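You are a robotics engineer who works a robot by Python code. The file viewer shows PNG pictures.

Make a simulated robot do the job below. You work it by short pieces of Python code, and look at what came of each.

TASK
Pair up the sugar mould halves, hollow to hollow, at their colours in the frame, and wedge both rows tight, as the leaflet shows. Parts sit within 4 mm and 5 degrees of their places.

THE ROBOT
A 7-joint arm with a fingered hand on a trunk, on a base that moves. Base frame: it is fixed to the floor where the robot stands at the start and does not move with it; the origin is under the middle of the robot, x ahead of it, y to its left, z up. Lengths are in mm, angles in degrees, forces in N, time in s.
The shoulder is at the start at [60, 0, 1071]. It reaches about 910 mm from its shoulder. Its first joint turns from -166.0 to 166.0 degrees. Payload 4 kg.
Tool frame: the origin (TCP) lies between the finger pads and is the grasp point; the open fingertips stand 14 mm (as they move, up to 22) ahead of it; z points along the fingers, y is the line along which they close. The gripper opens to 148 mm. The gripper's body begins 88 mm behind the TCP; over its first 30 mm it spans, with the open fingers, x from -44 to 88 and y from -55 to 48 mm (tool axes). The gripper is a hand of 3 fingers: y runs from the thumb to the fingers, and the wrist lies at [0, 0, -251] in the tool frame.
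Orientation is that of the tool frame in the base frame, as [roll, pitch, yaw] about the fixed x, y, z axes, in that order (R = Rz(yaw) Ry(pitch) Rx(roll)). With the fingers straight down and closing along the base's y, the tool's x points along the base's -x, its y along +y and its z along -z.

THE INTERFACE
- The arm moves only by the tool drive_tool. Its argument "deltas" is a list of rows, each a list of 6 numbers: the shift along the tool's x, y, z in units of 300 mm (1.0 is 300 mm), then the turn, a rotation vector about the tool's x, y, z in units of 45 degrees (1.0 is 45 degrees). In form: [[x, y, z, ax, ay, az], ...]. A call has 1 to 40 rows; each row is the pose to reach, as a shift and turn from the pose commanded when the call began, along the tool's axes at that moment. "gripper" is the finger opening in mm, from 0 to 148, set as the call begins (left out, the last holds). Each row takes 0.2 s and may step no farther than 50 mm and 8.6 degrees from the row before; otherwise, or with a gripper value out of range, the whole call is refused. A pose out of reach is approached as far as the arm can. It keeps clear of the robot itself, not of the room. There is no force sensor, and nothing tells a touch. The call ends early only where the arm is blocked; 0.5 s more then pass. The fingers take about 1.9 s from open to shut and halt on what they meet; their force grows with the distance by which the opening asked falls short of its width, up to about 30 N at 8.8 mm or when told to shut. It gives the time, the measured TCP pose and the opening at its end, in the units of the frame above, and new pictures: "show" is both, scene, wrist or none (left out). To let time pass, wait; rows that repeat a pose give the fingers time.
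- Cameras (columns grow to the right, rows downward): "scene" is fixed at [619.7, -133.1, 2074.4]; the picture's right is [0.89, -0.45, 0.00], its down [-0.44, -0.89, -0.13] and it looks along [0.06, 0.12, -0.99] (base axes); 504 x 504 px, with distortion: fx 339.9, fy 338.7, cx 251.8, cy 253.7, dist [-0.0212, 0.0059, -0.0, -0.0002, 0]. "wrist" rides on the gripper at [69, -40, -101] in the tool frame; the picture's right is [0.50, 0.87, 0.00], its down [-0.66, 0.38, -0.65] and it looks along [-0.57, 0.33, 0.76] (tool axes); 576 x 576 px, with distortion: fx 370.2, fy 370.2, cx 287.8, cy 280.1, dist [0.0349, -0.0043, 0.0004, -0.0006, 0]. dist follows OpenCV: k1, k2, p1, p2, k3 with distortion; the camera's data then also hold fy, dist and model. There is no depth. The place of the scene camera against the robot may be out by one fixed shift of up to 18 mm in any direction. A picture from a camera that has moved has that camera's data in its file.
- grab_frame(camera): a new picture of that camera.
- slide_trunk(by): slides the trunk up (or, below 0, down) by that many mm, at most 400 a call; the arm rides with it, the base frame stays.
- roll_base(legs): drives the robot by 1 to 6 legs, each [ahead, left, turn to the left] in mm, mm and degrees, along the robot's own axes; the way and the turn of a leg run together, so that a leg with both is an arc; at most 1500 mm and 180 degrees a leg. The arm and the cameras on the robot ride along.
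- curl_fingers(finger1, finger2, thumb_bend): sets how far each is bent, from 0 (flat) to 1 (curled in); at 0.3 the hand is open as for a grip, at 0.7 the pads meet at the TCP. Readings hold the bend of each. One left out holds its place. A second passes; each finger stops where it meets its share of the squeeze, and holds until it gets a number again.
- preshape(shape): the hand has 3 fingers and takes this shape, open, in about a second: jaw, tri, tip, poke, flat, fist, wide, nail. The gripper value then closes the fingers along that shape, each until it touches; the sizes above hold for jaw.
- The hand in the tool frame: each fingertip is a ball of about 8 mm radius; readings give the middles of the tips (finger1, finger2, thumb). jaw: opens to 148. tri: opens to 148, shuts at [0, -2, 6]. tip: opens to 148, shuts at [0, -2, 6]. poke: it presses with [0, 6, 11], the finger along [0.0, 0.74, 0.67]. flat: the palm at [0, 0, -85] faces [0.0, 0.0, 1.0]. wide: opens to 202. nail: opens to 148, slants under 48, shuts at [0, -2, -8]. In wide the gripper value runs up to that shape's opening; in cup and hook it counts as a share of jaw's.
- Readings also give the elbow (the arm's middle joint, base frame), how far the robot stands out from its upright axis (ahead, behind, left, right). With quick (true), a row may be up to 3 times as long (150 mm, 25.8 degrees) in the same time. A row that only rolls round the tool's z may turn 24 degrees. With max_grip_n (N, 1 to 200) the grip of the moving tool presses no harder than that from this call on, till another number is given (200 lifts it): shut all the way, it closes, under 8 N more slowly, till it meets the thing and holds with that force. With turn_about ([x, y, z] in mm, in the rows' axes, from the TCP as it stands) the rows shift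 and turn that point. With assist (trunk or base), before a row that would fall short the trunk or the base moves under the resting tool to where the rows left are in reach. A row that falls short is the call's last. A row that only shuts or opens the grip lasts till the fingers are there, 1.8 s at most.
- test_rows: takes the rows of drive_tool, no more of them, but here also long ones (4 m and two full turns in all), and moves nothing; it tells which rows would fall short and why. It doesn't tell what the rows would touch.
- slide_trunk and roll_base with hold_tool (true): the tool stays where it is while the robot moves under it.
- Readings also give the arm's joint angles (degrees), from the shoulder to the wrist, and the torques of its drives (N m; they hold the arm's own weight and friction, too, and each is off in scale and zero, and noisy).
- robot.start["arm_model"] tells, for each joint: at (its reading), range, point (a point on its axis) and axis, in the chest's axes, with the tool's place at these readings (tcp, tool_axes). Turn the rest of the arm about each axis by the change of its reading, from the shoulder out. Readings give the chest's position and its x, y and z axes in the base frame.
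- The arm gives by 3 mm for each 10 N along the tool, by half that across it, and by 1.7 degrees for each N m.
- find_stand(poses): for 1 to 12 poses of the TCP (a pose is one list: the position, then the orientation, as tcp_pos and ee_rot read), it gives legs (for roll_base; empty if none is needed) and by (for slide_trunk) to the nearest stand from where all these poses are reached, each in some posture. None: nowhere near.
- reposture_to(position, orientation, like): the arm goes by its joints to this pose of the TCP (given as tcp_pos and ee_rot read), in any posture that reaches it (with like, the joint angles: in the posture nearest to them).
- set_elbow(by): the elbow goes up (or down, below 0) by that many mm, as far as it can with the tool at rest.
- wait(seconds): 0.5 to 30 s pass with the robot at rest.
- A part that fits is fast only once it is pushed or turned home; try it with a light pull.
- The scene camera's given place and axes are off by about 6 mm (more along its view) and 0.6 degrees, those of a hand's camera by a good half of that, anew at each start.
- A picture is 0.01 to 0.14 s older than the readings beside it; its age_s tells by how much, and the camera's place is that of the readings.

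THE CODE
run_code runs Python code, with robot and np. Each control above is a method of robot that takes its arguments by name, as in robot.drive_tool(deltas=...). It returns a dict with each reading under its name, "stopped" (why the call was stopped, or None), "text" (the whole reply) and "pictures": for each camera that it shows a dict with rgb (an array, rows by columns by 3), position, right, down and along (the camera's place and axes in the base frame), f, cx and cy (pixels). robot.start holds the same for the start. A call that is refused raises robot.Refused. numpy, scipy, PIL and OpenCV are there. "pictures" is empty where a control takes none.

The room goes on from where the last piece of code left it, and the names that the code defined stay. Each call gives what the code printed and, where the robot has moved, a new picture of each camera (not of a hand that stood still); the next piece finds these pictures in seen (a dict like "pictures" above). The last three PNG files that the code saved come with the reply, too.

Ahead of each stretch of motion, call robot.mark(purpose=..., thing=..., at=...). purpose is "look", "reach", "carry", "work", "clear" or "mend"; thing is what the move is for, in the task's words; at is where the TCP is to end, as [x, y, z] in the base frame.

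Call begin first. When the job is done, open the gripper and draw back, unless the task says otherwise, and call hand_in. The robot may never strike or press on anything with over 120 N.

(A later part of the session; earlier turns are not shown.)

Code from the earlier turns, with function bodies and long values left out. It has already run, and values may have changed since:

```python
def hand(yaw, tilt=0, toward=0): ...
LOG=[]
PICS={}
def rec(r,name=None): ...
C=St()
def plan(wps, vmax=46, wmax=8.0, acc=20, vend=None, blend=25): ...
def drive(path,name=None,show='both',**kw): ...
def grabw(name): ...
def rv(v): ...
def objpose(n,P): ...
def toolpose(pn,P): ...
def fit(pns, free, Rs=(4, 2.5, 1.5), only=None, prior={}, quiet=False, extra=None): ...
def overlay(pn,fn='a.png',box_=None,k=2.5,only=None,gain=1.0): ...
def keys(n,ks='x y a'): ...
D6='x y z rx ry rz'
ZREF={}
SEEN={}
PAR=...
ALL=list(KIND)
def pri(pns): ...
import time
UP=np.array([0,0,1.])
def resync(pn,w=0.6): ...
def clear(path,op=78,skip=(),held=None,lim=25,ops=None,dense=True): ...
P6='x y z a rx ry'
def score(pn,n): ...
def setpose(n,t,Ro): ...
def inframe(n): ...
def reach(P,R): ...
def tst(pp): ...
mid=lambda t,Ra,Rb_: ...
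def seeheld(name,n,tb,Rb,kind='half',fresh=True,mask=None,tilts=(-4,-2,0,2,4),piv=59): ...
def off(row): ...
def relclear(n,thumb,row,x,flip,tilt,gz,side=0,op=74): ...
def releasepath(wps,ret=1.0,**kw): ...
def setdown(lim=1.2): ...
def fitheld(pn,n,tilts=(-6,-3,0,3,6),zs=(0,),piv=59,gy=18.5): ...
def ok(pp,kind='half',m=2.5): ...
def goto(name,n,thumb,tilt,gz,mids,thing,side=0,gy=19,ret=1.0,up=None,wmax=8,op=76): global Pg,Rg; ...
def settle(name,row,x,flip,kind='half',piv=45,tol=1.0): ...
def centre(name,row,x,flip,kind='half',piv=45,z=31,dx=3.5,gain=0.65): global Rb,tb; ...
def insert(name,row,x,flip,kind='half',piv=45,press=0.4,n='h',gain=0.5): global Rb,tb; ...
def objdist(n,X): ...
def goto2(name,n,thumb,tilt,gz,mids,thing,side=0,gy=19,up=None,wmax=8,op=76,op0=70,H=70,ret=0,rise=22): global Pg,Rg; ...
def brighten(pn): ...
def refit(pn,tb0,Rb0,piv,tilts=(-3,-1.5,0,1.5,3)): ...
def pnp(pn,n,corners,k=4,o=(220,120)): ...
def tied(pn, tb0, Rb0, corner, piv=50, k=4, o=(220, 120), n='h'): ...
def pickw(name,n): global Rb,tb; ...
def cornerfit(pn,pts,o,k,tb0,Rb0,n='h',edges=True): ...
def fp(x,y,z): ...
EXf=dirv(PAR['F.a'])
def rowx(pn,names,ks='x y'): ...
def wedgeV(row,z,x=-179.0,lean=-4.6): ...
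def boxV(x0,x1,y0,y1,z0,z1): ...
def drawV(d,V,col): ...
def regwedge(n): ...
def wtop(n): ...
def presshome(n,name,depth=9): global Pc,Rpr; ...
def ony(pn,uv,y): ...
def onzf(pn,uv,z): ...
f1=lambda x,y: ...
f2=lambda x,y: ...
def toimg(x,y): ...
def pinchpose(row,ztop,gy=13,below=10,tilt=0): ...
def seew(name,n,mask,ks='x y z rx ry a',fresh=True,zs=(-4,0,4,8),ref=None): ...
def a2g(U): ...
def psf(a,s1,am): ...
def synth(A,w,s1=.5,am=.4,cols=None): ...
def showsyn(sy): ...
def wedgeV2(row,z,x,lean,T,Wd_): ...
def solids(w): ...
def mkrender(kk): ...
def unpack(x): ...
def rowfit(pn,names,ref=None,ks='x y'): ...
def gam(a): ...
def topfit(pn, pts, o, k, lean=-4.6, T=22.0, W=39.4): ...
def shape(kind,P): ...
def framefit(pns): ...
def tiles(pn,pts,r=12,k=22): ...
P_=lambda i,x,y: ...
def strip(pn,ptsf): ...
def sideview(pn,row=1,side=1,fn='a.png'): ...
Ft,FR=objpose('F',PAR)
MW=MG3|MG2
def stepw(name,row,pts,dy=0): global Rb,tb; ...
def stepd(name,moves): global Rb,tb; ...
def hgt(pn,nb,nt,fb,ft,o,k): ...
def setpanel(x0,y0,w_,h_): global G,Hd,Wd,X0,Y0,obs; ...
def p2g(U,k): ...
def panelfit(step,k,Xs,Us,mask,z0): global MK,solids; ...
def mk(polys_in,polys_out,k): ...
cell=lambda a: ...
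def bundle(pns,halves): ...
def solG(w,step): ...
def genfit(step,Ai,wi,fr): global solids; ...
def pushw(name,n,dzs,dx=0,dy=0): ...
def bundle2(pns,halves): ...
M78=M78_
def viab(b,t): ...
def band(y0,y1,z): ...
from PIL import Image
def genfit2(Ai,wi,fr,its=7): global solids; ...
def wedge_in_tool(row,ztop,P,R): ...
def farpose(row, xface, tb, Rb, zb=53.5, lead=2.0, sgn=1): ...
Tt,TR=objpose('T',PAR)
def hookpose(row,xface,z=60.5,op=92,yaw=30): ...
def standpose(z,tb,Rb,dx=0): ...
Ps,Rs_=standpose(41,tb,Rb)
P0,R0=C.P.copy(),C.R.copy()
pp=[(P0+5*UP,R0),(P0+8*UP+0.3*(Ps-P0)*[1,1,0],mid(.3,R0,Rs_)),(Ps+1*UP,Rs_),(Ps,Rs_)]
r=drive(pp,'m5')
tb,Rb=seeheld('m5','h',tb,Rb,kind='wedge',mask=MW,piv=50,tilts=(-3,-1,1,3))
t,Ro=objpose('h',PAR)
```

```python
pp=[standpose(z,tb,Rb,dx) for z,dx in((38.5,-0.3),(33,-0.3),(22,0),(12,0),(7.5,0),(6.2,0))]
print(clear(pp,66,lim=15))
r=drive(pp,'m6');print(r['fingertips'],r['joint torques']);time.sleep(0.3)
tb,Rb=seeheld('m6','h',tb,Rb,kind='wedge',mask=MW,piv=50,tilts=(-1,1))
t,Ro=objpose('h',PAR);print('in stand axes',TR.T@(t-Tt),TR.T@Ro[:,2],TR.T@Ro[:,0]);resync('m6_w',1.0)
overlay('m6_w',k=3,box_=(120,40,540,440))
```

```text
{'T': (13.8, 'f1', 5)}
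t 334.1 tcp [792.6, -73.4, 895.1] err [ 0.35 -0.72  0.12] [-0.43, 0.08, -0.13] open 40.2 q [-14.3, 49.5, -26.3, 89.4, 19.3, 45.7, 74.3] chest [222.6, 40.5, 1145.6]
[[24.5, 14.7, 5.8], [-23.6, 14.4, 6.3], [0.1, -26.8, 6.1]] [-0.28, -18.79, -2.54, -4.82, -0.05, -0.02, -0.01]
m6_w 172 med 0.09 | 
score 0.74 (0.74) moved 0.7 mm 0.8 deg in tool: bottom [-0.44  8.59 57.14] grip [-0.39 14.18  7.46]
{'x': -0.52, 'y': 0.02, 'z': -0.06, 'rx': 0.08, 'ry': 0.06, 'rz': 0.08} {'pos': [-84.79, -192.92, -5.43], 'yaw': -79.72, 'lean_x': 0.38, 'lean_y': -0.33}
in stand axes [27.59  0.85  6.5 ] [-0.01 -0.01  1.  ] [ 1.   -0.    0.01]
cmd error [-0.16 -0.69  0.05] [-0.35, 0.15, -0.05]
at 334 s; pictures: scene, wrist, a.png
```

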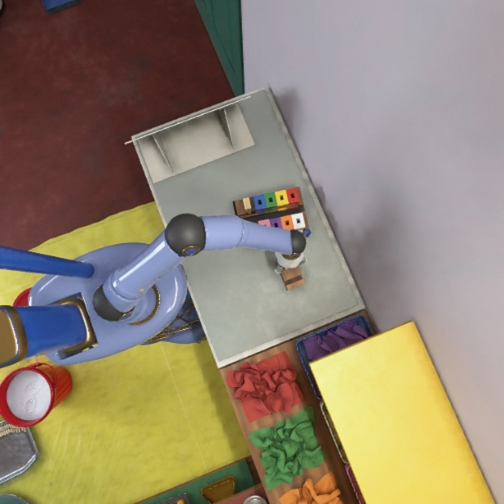

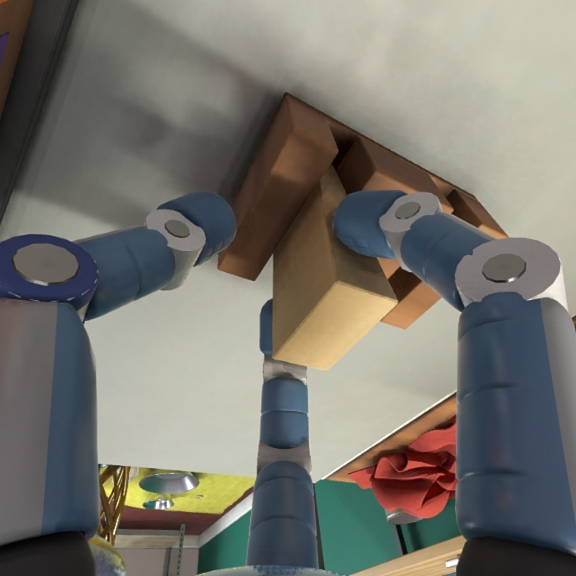

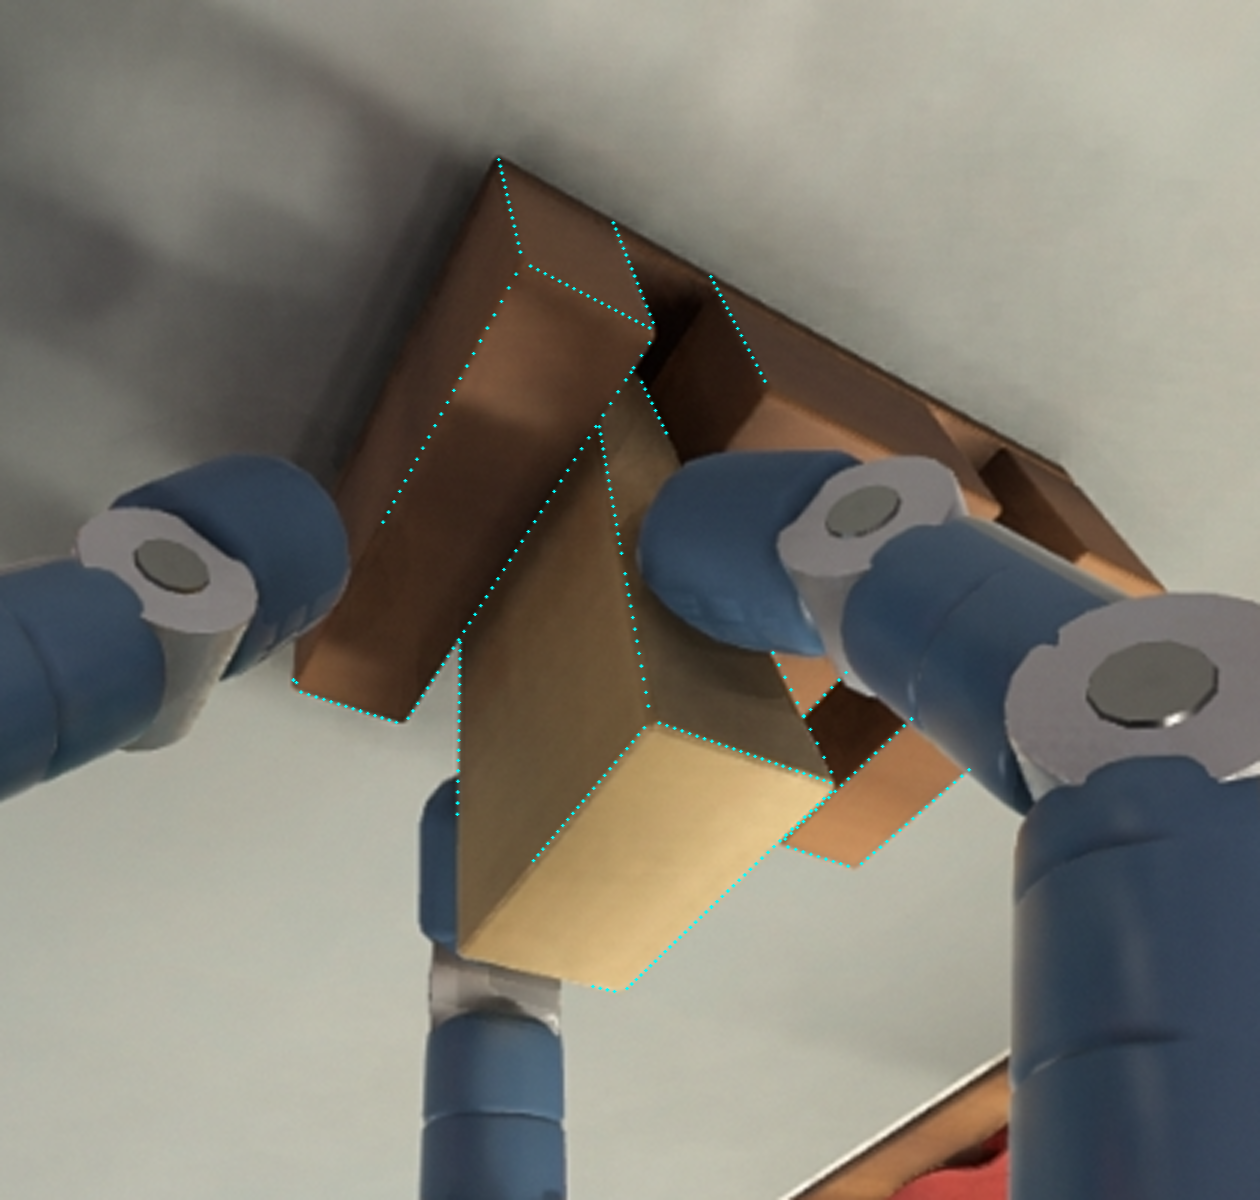

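```python
regwedge('WB');setpose('WB',Tt+TR@[28.3,0.8,5.5],TR)
P0,R0=C.P.copy(),C.R.copy()
Ph,Rh=hookpose(-1,7,z=84,op=88)
pp=[(P0-0.6*UP,R0),(P0+1*UP,R0),(P0+10*UP,R0)]
sv=(C.P,C.R);C.P,C.R=pp[-1]
pp+=plan([(P0+56*UP,R0),(Ph+12*UP,Rh),(Ph,Rh)],acc=20,vend=12,vmax=44,blend=22)
C.P,C.R=sv
print(len(pp),clear(pp,88,lim=15),clear(pp[:3],60,lim=15))
assert min([v[0] for v in clear(pp,88,lim=15).values()]+[9])>4
robot.mark(purpose='mend',thing='white row of mould halves (ease it back)',at=hookpose(-1,-4,op=88)[0].round().tolist())
r=drive(pp,'m7',gripper=88);print(r['fingertips'],r['joint torques']);time.sleep(0.3)
def seerow(name,mask=None,ref=None):
    pn=name+'_w';grabw(name);PICS[pn]['mask']=M78 if mask is None else mask;SEEN[pn]=list(ALL)
    for k in D6.split(): PAR[pn+'.'+k]=0.
    pr={k:(0,v[1]*1.5) for k,v in pri([pn]).items()}
    fit([pn],keys(pn,D6),Rs=(8,4,2,1.5),prior=pr,only=ref or ALL)
seerow('m7');resync('m7_w',1.0);overlay('m7_w',k=2)
```

```text
10 {'B0': (11.7, 'f1', 9), 'B2': (14.8, 'f2', 9), 'B3': (14.2, 'f2', 9)} {'T': (13.2, 'f1', 0), 'WB': (3.6, 'f2', 0)}
t 337.1 tcp [876.1, 41.1, 934.8] err [1.24 1.08 0.26] [0.14, 0.24, 0.28] open 87.5 q [-15.8, 55.6, -18.6, 65.0, 17.5, 62.2, 66.6] chest [222.7, 40.6, 1145.6]
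[[46.2, 27.4, 6.4], [-46.0, 25.7, 6.7], [0.0, -51.6, 6.1]] [0.42, -20.99, -1.29, -5.89, 0.13, 0.04, -0.05]
m7_w 1916 med 0.25 | 
cmd error [0.76 2.02 0.33] [0.12, 0.29, 0.19]
at 337 s; pictures: scene, wrist, a.png
```

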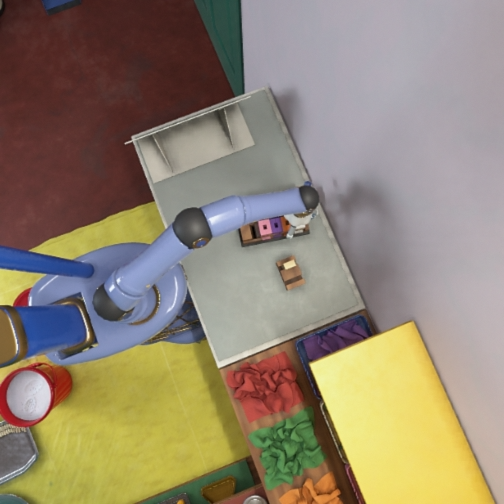

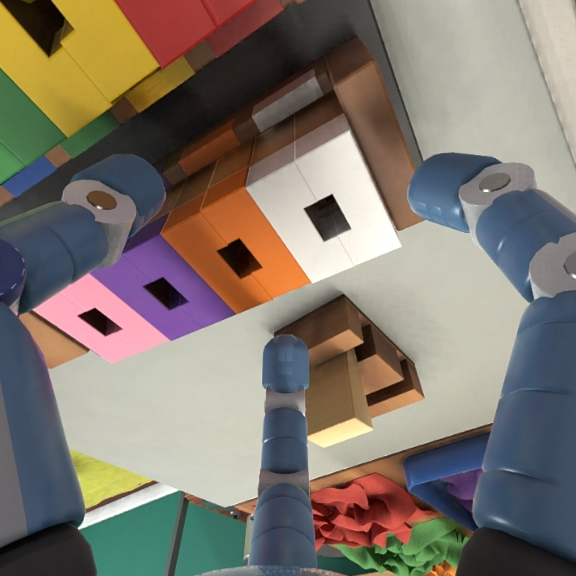

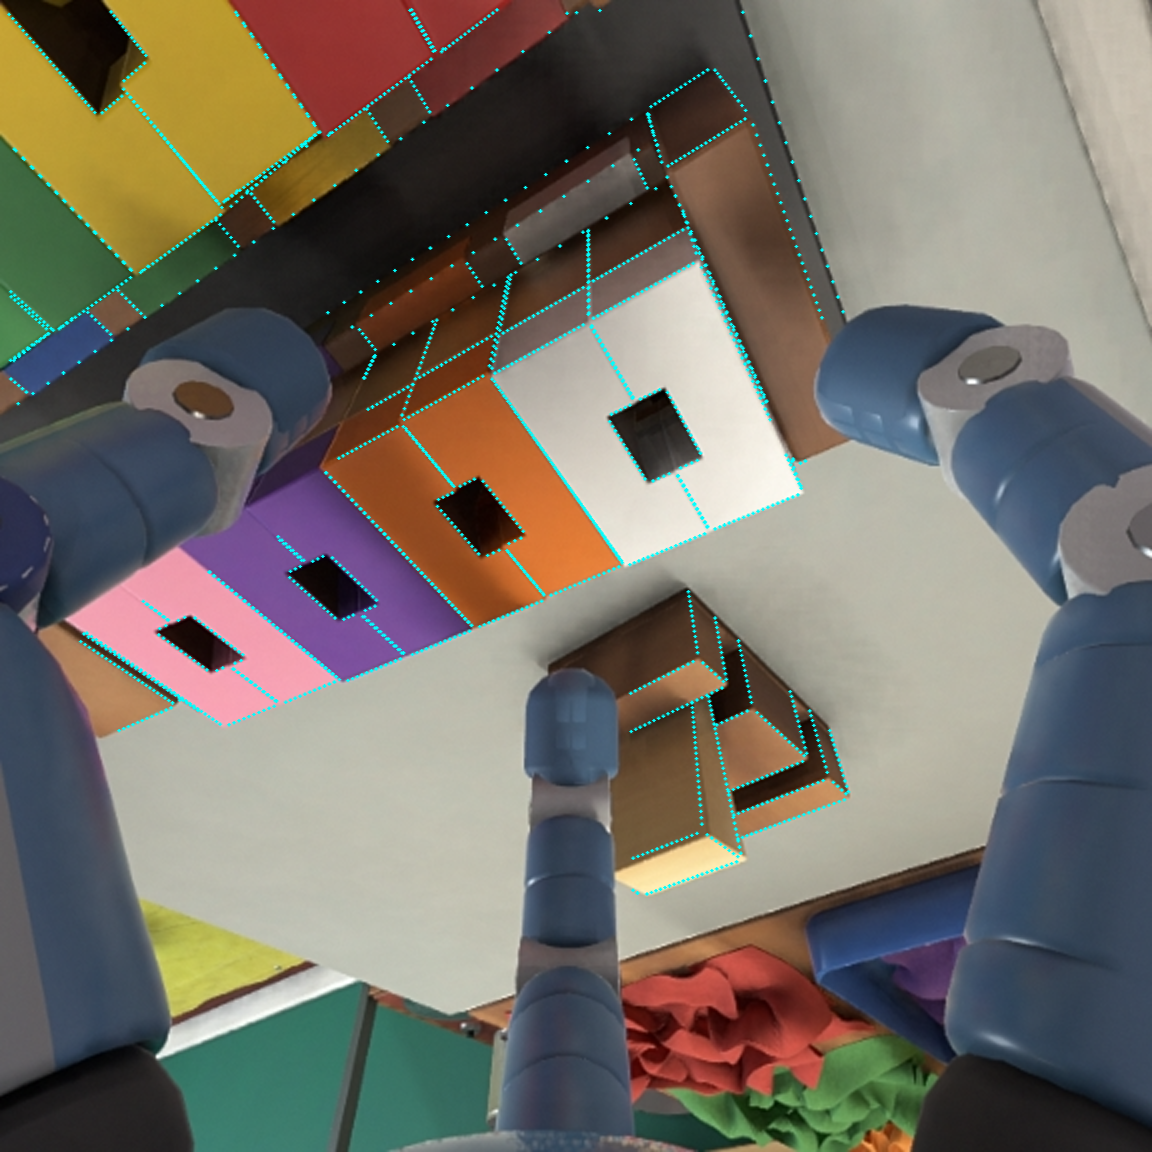

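```python
def hook2(row,xface,z,tip):
    R=hand(PAR['F.a']+30);return fp(xface+8,row*PAR['rY'],z)-R@np.array(tip),R
tip=LOG[-1]['fingertips'][0]
pp=[hook2(-1,x,z,tip) for x,z in((7,76),(6,66),(4,61),(1,60.5),(-1,60.5),(-2.7,60.5),(-4.2,60.5))]
print(clear(pp[:4],90,lim=12))
r=drive(pp,'m8');print(r['fingertips'],r['joint torques']);time.sleep(0.3)
seerow('m8',ref=['F','T']+['A%d'%i for i in range(8)])
T_,R_=toolpose('m8_w',PAR);print('tip in frame',FR.T@(T_+R_@np.array(r['fingertips'][0])-Ft))
overlay('m8_w',k=2)
```

```text
{'F': (2.7, 'f1', 3), 'A2': (10.4, 'th', 2), 'A3': (6.2, 'th', 3), 'A4': (7.3, 'th', 3), 'B0': (-0.7, 'f1', 3), 'B2': (11.1, 'f2', 1), 'B3': (9.6, 'f2', 3), 'B4': (11.4, 'f2', 3)}
t 339.0 tcp [861.9, 43.2, 911.4] err [-0.69 -0.89 -0.04] [0.07, -0.29, 0.08] open 88.1 q [-16.6, 54.8, -18.3, 71.2, 17.9, 56.4, 65.7] chest [222.7, 40.5, 1145.6]
[[46.2, 27.4, 6.4], [-46.0, 25.7, 6.7], [0.0, -51.6, 6.1]] [-0.15, -19.57, -1.4, -5.18, -0.01, 0.48, 0.03]
m8_w 969 med 0.24 | 
tip in frame [  4.01 -48.11  61.02]
at 339 s; pictures: scene, wrist, a.png
```

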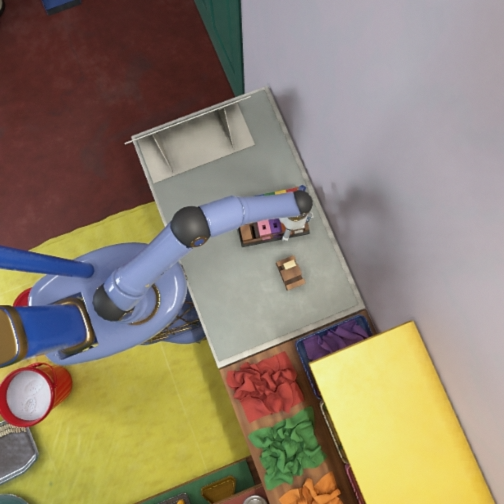

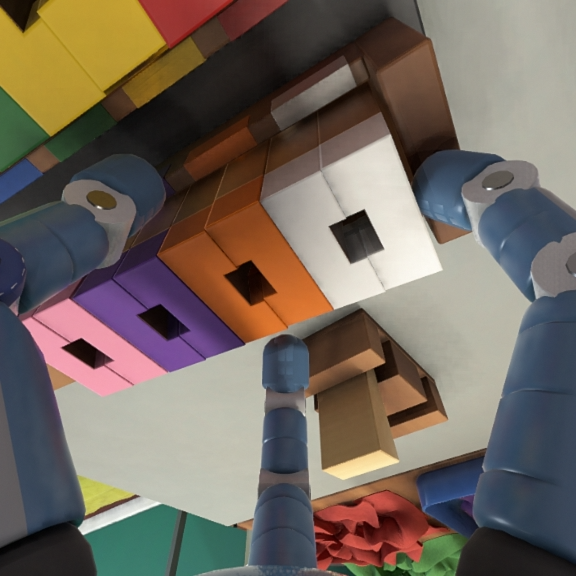

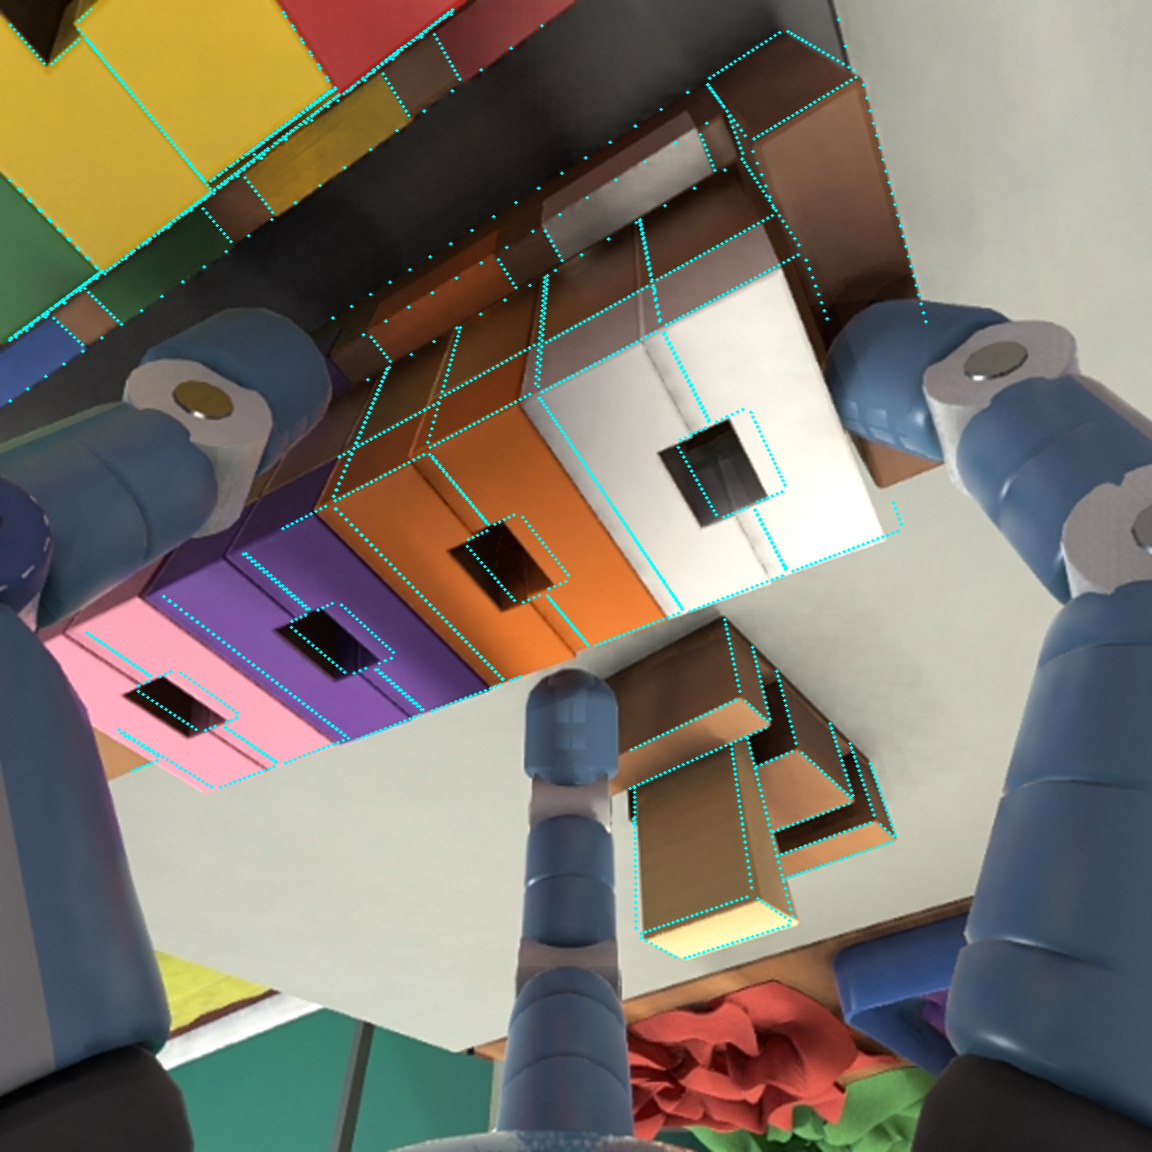

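```python
def fitlean(pn,names,x0s=(0,),lean0=0):
    sv=dict(PAR);zr=dict(ZREF);out={}
    for n in names:
        t,Ro=objpose(n,PAR);t=t.copy();t[2]=Ft[2]
        best=None
        for dx in x0s:
            setpose(n,t+dx*EXf+abs(np.radians(lean0))*10*UP,FR@rv([0,lean0,0])@FR.T@Ro)
            try: fit([pn],keys(n,P6),Rs=(4,2.5,1.5,1.5),only=[n],quiet=True)
            except Exception as e: continue
            s=score(pn,n)
            if best is None or s>best[0]: best=(s,inframe(n))
        print(n,best)
        setpose(n,t+dx*EXf+abs(np.radians(lean0))*10*UP,FR@rv([0,lean0,0])@FR.T@Ro)
    PAR.update(sv);ZREF.clear();ZREF.update(zr)
fitlean('m8_w',['B0','B1','B2','B3'],lean0=-3)
def sidegrip(row,x,z,op=62.5):
    r=op/2+8;R=hand(PAR['F.a']+30);return fp(x+r/2,row*PAR['rY'],z)-6*R[:,2],R
for row in(-1,1):
    for z in(42,45,48):
        Pq,Rq=sidegrip(row,-12,z);print(row,z,reach(Pq,Rq),clear([(Pq,Rq)],76,dense=False,lim=12))
```

```text
B0 (0.7599935108404446, {'pos': [-9.9, -46.63, 1.33], 'yaw': 0.15, 'lean_x': -2.66, 'lean_y': -0.34})
B1 (0.8170764129379595, {'pos': [-29.79, -47.4, 0.79], 'yaw': 0.09, 'lean_x': -2.76, 'lean_y': 0.19})
B2 (0.5778845698549523, {'pos': [-46.55, -43.29, 2.72], 'yaw': -0.35, 'lean_x': -4.66, 'lean_y': -2.15})
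B3 (0.8315429163612625, {'pos': [-68.98, -46.61, 1.36], 'yaw': -0.11, 'lean_x': -3.02, 'lean_y': -0.14})
-1 42 635 {'F': (6.1, 'f2', 0), 'A0': (4.6, 'th', 0), 'A1': (4.5, 'th', 0), 'B0': (4.4, 'f2', 0), 'B1': (5.1, 'f2', 0)}
-1 45 635 {'F': (7.2, 'f2', 0), 'A0': (5.5, 'th', 0), 'A1': (5.5, 'th', 0), 'B0': (4.4, 'f2', 0), 'B1': (5.1, 'f2', 0)}
-1 48 635 {'F': (7.2, 'f2', 0), 'A0': (5.5, 'th', 0), 'A1': (5.5, 'th', 0), 'B0': (4.4, 'f2', 0), 'B1': (5.1, 'f2', 0)}
1 42 666 {'wall': (-1.5, 'f1', 0), 'F': (6.1, 'th', 0), 'A0': (4.3, 'f2', 0), 'A1': (5.2, 'f2', 0), 'B0': (5.6, 'f2', 0), 'B1': (5.6, 'f2', 0)}
1 45 666 {'wall': (-1.5, 'f1', 0), 'F': (7.2, 'th', 0), 'A0': (4.3, 'f2', 0), 'A1': (5.2, 'f2', 0), 'B0': (6.5, 'f2', 0), 'B1': (6.6, 'f2', 0)}
1 48 666 {'wall': (-1.5, 'f1', 0), 'F': (7.2, 'th', 0), 'A0': (4.3, 'f2', 0), 'A1': (5.2, 'f2', 0), 'B0': (6.5, 'f2', 0), 'B1': (6.6, 'f2', 0)}
at 339 s; pictures: none, as the robot has not moved
```

```python
resync('m8_w',0.7)
P0,R0=C.P.copy(),C.R.copy()
Pq,Rq=sidegrip(-1,-12.5,43)
pp=[(P0+2*EXf,R0),(P0+6*EXf+1*UP,R0)]
sv=(C.P,C.R);C.P,C.R=pp[-1]
pp+=plan([(Pq+20*UP,Rq),(Pq,Rq)],acc=12,vend=6,vmax=22,blend=8)
C.P,C.R=sv
print(len(pp),clear(pp[1:],80,lim=9,dense=False))
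robot.mark(purpose='mend',thing='white row of mould halves (ease it back)',at=Pq.round().tolist())
r=drive(pp,'m9',gripper=80);print(r['fingertips'],r['joint torques']);time.sleep(0.3)
seerow('m9');resync('m9_w',1.0)
T_,R_=toolpose('m9_w',PAR);print('tips in frame',(T_+np.array(r['fingertips'])@R_.T-Ft)@FR)
overlay('m9_w',k=2)
```

```text
cmd error [-0.18 -1.33  0.29] [-0.08, -0.23, 0.2]
7 {'F': (4.1, 'f1', 0), 'A0': (4.6, 'th', 5), 'A1': (4.3, 'th', 5), 'B0': (-4.7, 'f1', 0), 'B1': (6.1, 'f2', 2), 'B2': (6.5, 'th', 1), 'B3': (6.3, 'f2', 0)}
t 340.9 tcp [915.2, 28.7, 896.4] err [-2.16  0.53  2.86] [-0.07, -0.12, -0.42] open 80.2 q [-11.9, 67.5, -17.9, 48.0, 18.0, 66.5, 67.9] chest [222.5, 40.5, 1145.6]
[[42.4, 24.6, 6.2], [-42.2, 24.1, 5.5], [0.1, -48.5, 5.8]] [-0.36, -22.41, -1.25, -5.87, 0.05, 0.01, -0.04]
m9_w 1541 med 0.34 | 
cmd error [-1.97 -0.35  1.09] [-0.16, -0.09, -0.37]
tips in frame [[ 54.35 -48.28  44.  ]
 [-19.43 -89.67  44.62]
 [-18.56  -5.65  44.14]]
at 341 s; pictures: scene, wrist, a.png
```

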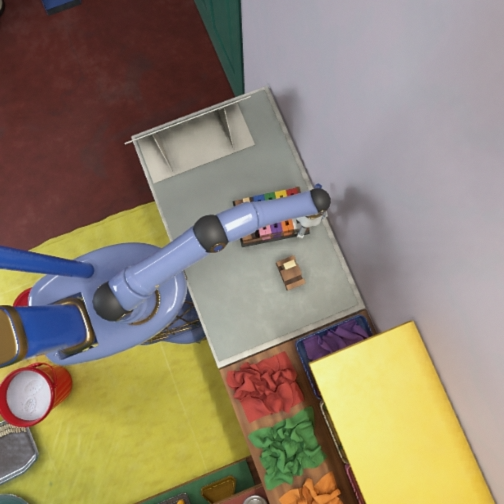

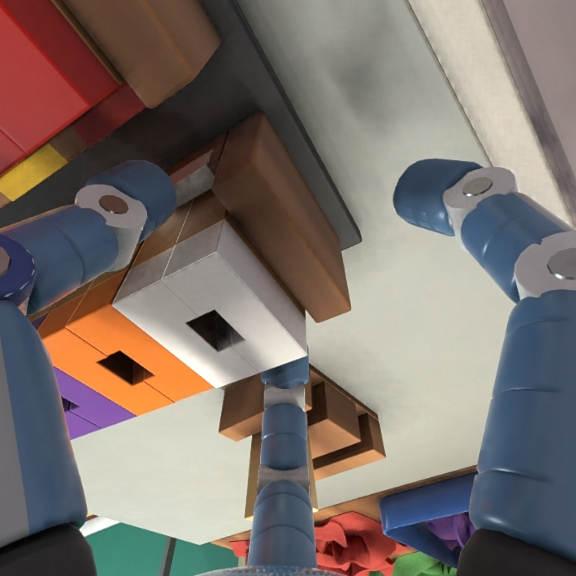

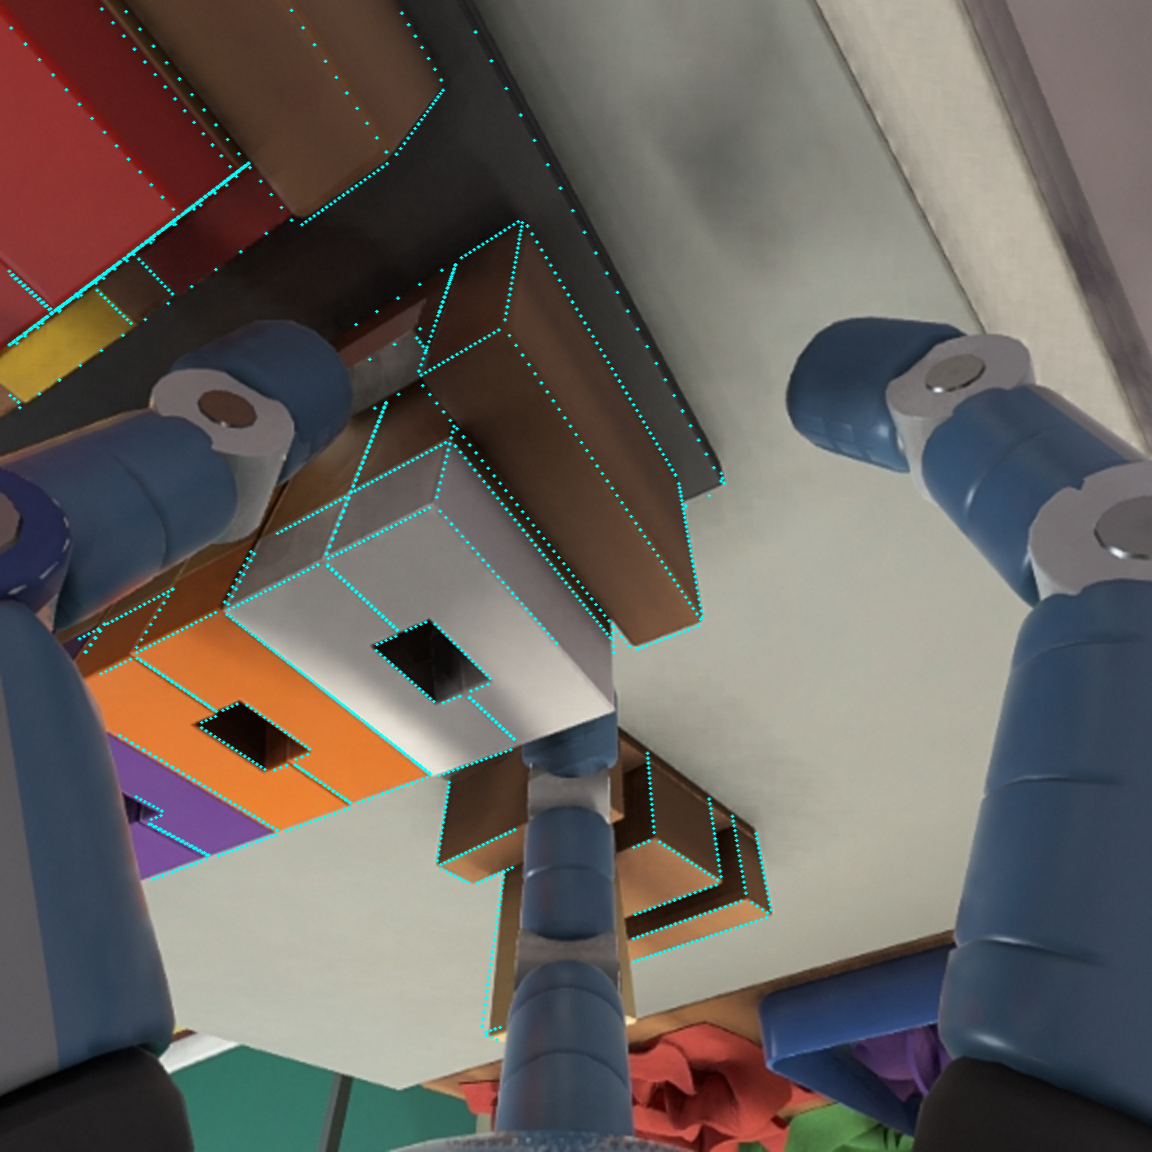

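```python
r=drive([(C.P+1.6*EXf-0.8*UP,C.R)],gripper=68)
r=drive([(C.P,C.R)],gripper=52,max_grip_n=16);print(r['fingertips'])
time.sleep(0.3);seerow('m10',ref=['F','T','A0','A1']);overlay('m10_w',k=2);Image.open('a.png').save('b.png')
T_,R_=toolpose('m10_w',PAR);print('tips in frame',(T_+np.array(r['fingertips'])@R_.T-Ft)@FR)
P0,R0=C.P.copy(),C.R.copy()
r=drive([(P0-d*EXf,R0) for d in(1,2.3,3.4)],'m11');print(r['fingertips'],r['joint torques'])
time.sleep(0.3);seerow('m11',ref=['F','T','A0','A1'])
T_,R_=toolpose('m11_w',PAR);print('tips in frame',(T_+np.array(r['fingertips'])@R_.T-Ft)@FR)
overlay('m11_w',k=2)
fitlean('m11_w',['B0','B1','B2','B3'],x0s=(0,-1.5,-3),lean0=0)
```

```text
t 341.5 tcp [916.8, 26.6, 894.2] err [-0.13 -0.79  0.37] [0.09, -0.03, -0.06] open 71.6 q [-11.7, 68.1, -17.9, 46.9, 18.0, 66.9, 68.0] chest [222.5, 40.5, 1145.6]
t 342.8 tcp [915.6, 28.0, 893.7] err [-1.33  0.61 -0.13] [0.28, 0.02, -0.16] open 50.4 q [-11.8, 68.0, -17.9, 47.1, 18.1, 66.8, 68.2] chest [222.2, 40.8, 1145.6]
[[14.4, 9.1, 0.8], [-29.5, 20.8, 5.7], [-0.7, -35.1, 5.6]]
m10_w 623 med 0.25 | 
tips in frame [[ 23.07 -47.6   48.71]
 [ -9.38 -79.39  43.72]
 [-11.82 -16.55  43.87]]
t 343.9 tcp [914.7, 28.5, 894.3] err [1.04 0.2  0.47] [0.18, -0.01, -0.06] open 51.2 q [-12.0, 67.6, -17.9, 48.1, 18.0, 66.3, 68.1] chest [222.6, 40.5, 1145.6]
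[[18.0, 10.1, 2.2], [-29.1, 20.2, 5.8], [0.3, -36.4, 6.0]] [0.38, -21.14, -1.51, -5.98, -0.14, 0.23, -0.03]
m11_w 607 med 0.23 | 
tips in frame [[ 25.49 -46.63  47.11]
 [-10.45 -78.7   43.42]
 [-12.87 -14.96  43.19]]
B0 (0.6984373009326325, {'pos': [-9.46, -46.65, 1.7], 'yaw': 1.47, 'lean_x': -0.02, 'lean_y': 0.24})
B1 (0.6673831037468658, {'pos': [-30.69, -47.53, 0.61], 'yaw': 0.81, 'lean_x': -0.08, 'lean_y': 0.47})
B2 (0.7583228261671852, {'pos': [-50.75, -46.63, 0.5], 'yaw': 0.6, 'lean_x': -0.04, 'lean_y': 0.06})
B3 (0.6662568959215727, {'pos': [-72.11, -46.92, 0.45], 'yaw': -0.06, 'lean_x': 0.96, 'lean_y': -0.39})
at 344 s; pictures: scene, wrist, b.png, a.png
```

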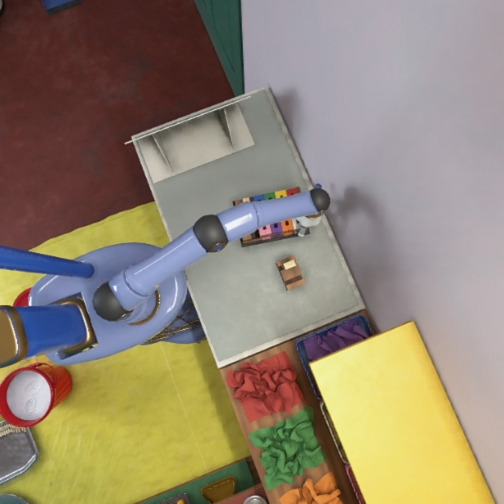

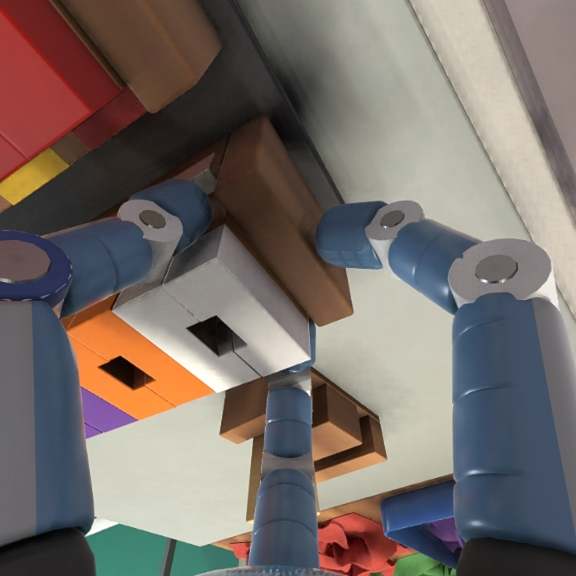

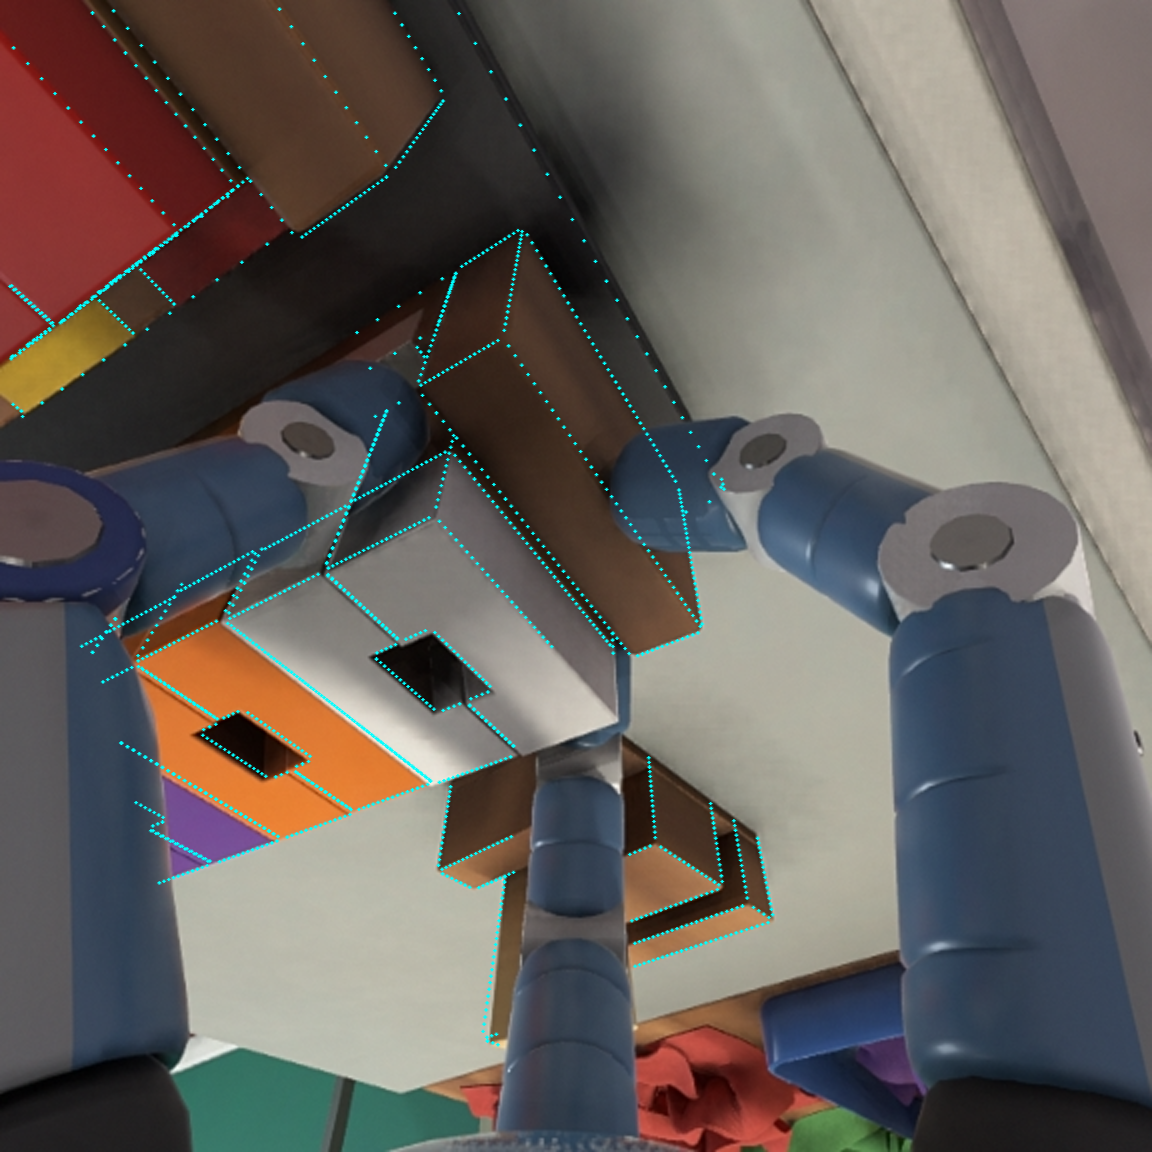

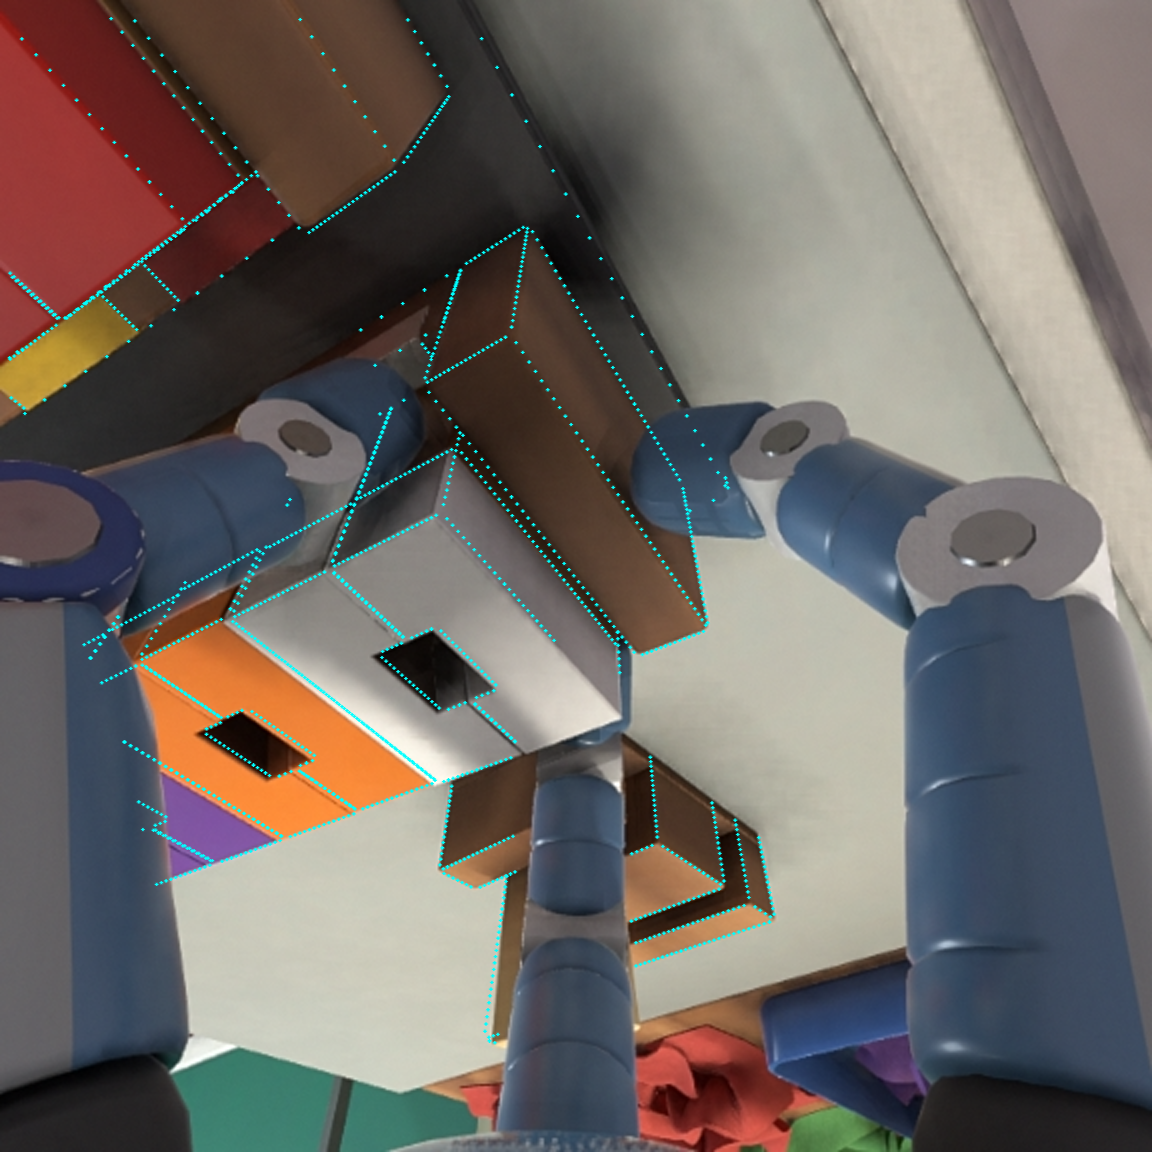

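```python
print(LOG[-1]['bend'],LOG[-4]['bend'],LOG[-4]['opening'])
r=robot.curl_fingers(finger1=0.47);rec(r);print(r['bend'],r['fingertips'],r['tcp_pos'],C.P,r['joint torques'])
time.sleep(0.2);seerow('m12',ref=['F','T','A0','A1'])
T_,R_=toolpose('m12_w',PAR);print('tips in frame',(T_+np.array(r['fingertips'])@R_.T-Ft)@FR)
overlay('m12_w',k=2)
fitlean('m12_w',['B0','B1','B2','B3'],x0s=(0,-1.5,-3),lean0=0)
```

```text
[0.64, 0.55, 0.55] [0.48, 0.48, 0.48] 80.2
[0.48, 0.55, 0.55] [[42.8, 25.9, 5.9], [-30.0, 19.0, 5.5], [-0.6, -36.8, 6.2]] [914.7, 28.3, 894.4] [913.66  28.3  893.83] [-0.18, -21.3, -0.98, -5.49, 0.11, 0.19, -0.03]
m12_w 648 med 0.27 | 
tips in frame [[ 54.93 -48.33  43.83]
 [-11.76 -78.33  43.98]
 [-13.79 -15.29  43.22]]
B0 (0.7096419113403616, {'pos': [-9.65, -46.5, 1.73], 'yaw': 0.7, 'lean_x': -0.78, 'lean_y': 0.09})
B1 (0.7273219678639312, {'pos': [-30.03, -47.49, 0.78], 'yaw': 0.93, 'lean_x': -1.35, 'lean_y': 0.47})
B2 (0.782221509009167, {'pos': [-50.71, -46.13, 0.91], 'yaw': 0.24, 'lean_x': -0.33, 'lean_y': -0.14})
B3 (0.7240736886416091, {'pos': [-71.28, -49.29, -0.8], 'yaw': 0.17, 'lean_x': -1.74, 'lean_y': 0.81})
at 345 s; pictures: scene, wrist, a.png
```

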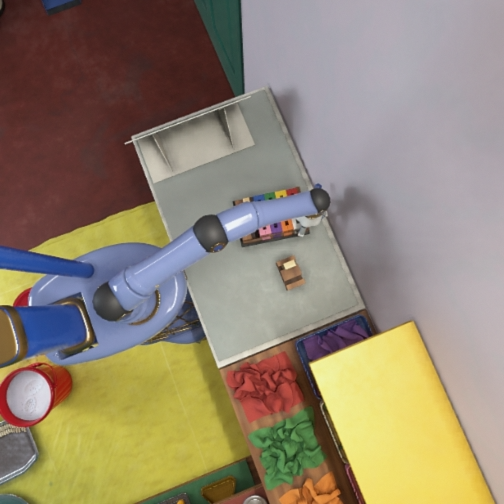

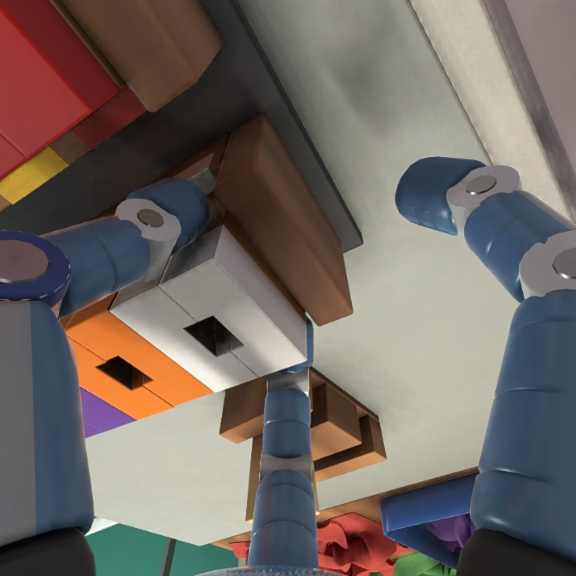

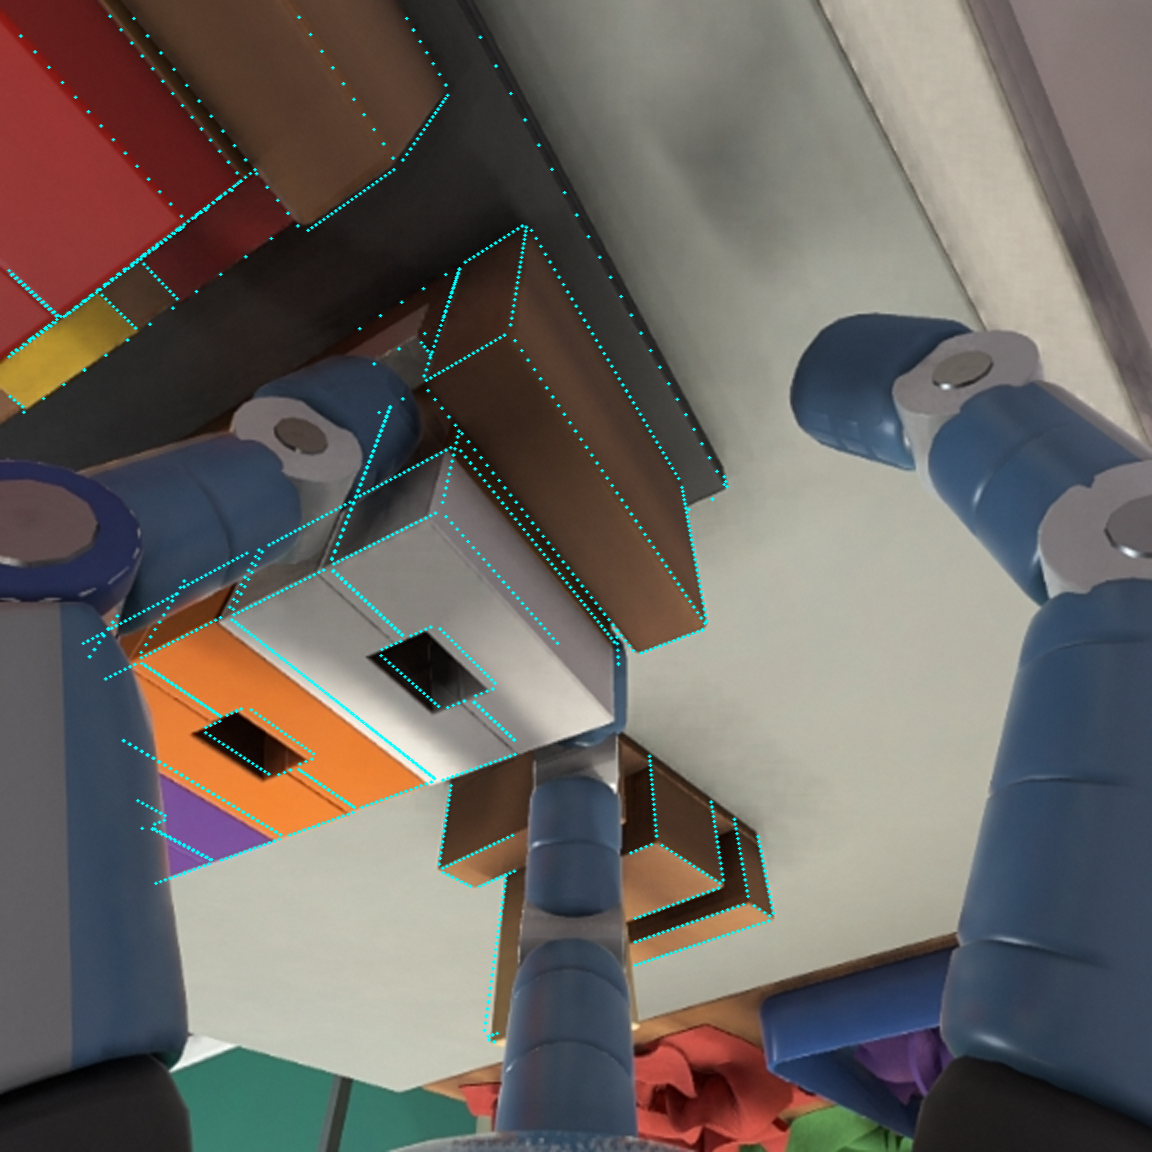

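```python
P0,R0=C.P.copy(),C.R.copy()
r=drive([(P0-d*EXf,R0) for d in(1.2,2.5)],'m13');print(r['fingertips'],r['joint torques'])
time.sleep(0.3);seerow('m13',ref=['F','T','A0','A1'])
T_,R_=toolpose('m13_w',PAR);print('tips in frame',(T_+np.array(r['fingertips'])@R_.T-Ft)@FR)
overlay('m13_w',k=2)
def fitlean(pn,names,x0s=(0,),leans=(0,),keep=False):
    sv=dict(PAR);zr=dict(ZREF);out={}
    for n in names:
        t,Ro=objpose(n,PAR);t=t.copy();t[2]=Ft[2]
        best=None
        for dx in x0s:
          for l0 in leans:
            setpose(n,t+dx*EXf+abs(np.radians(l0))*10*UP,FR@rv([0,l0,0])@FR.T@Ro)
            try: fit([pn],keys(n,P6),Rs=(3,2,1.5,1.5),only=[n],quiet=True,prior={n+'.z':(Ft[2]+0.2,0.02)})
            except Exception as e: continue
            s=score(pn,n)
            if best is None or s>best[0]: best=(round(float(s),2),inframe(n),objpose(n,PAR))
        if best: print(n,best[:2]);setpose(n,*best[2])
    overlay(pn,k=2)
    if not keep: PAR.update(sv);ZREF.clear();ZREF.update(zr)
Image.open('a.png').save('b.png')
fitlean('m13_w',['B0','B1','B2','B3'],x0s=(0,-1.5,-3),leans=(0,-1.5,-3))
```

```text
t 345.5 tcp [913.0, 28.5, 893.9] err [ 1.75 -0.47  0.07] [0.09, -0.03, 0.04] open 60.4 q [-12.3, 67.0, -17.9, 49.2, 18.0, 65.7, 67.9] chest [222.5, 40.5, 1145.6]
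[[44.4, 24.4, 6.6], [-30.0, 19.0, 5.5], [0.0, -35.1, 5.2]] [-0.48, -21.3, -0.94, -5.25, 0.12, 0.3, -0.02]
m13_w 700 med 0.20 | 
tips in frame [[ 53.22 -46.58  42.73]
 [-14.14 -78.65  43.62]
 [-14.79 -16.79  43.89]]
B0 (0.57, {'pos': [-11.7, -46.65, 0.2], 'yaw': 0.64, 'lean_x': -1.7, 'lean_y': -0.55})
B1 (0.73, {'pos': [-32.21, -48.44, 0.2], 'yaw': 1.17, 'lean_x': -1.75, 'lean_y': 0.68})
B2 (0.77, {'pos': [-51.74, -47.54, 0.2], 'yaw': 0.73, 'lean_x': -2.21, 'lean_y': 0.27})
B3 (0.68, {'pos': [-74.06, -47.53, 0.2], 'yaw': -0.05, 'lean_x': 0.15, 'lean_y': -0.45})
at 346 s; pictures: scene, wrist, b.png, a.png
```

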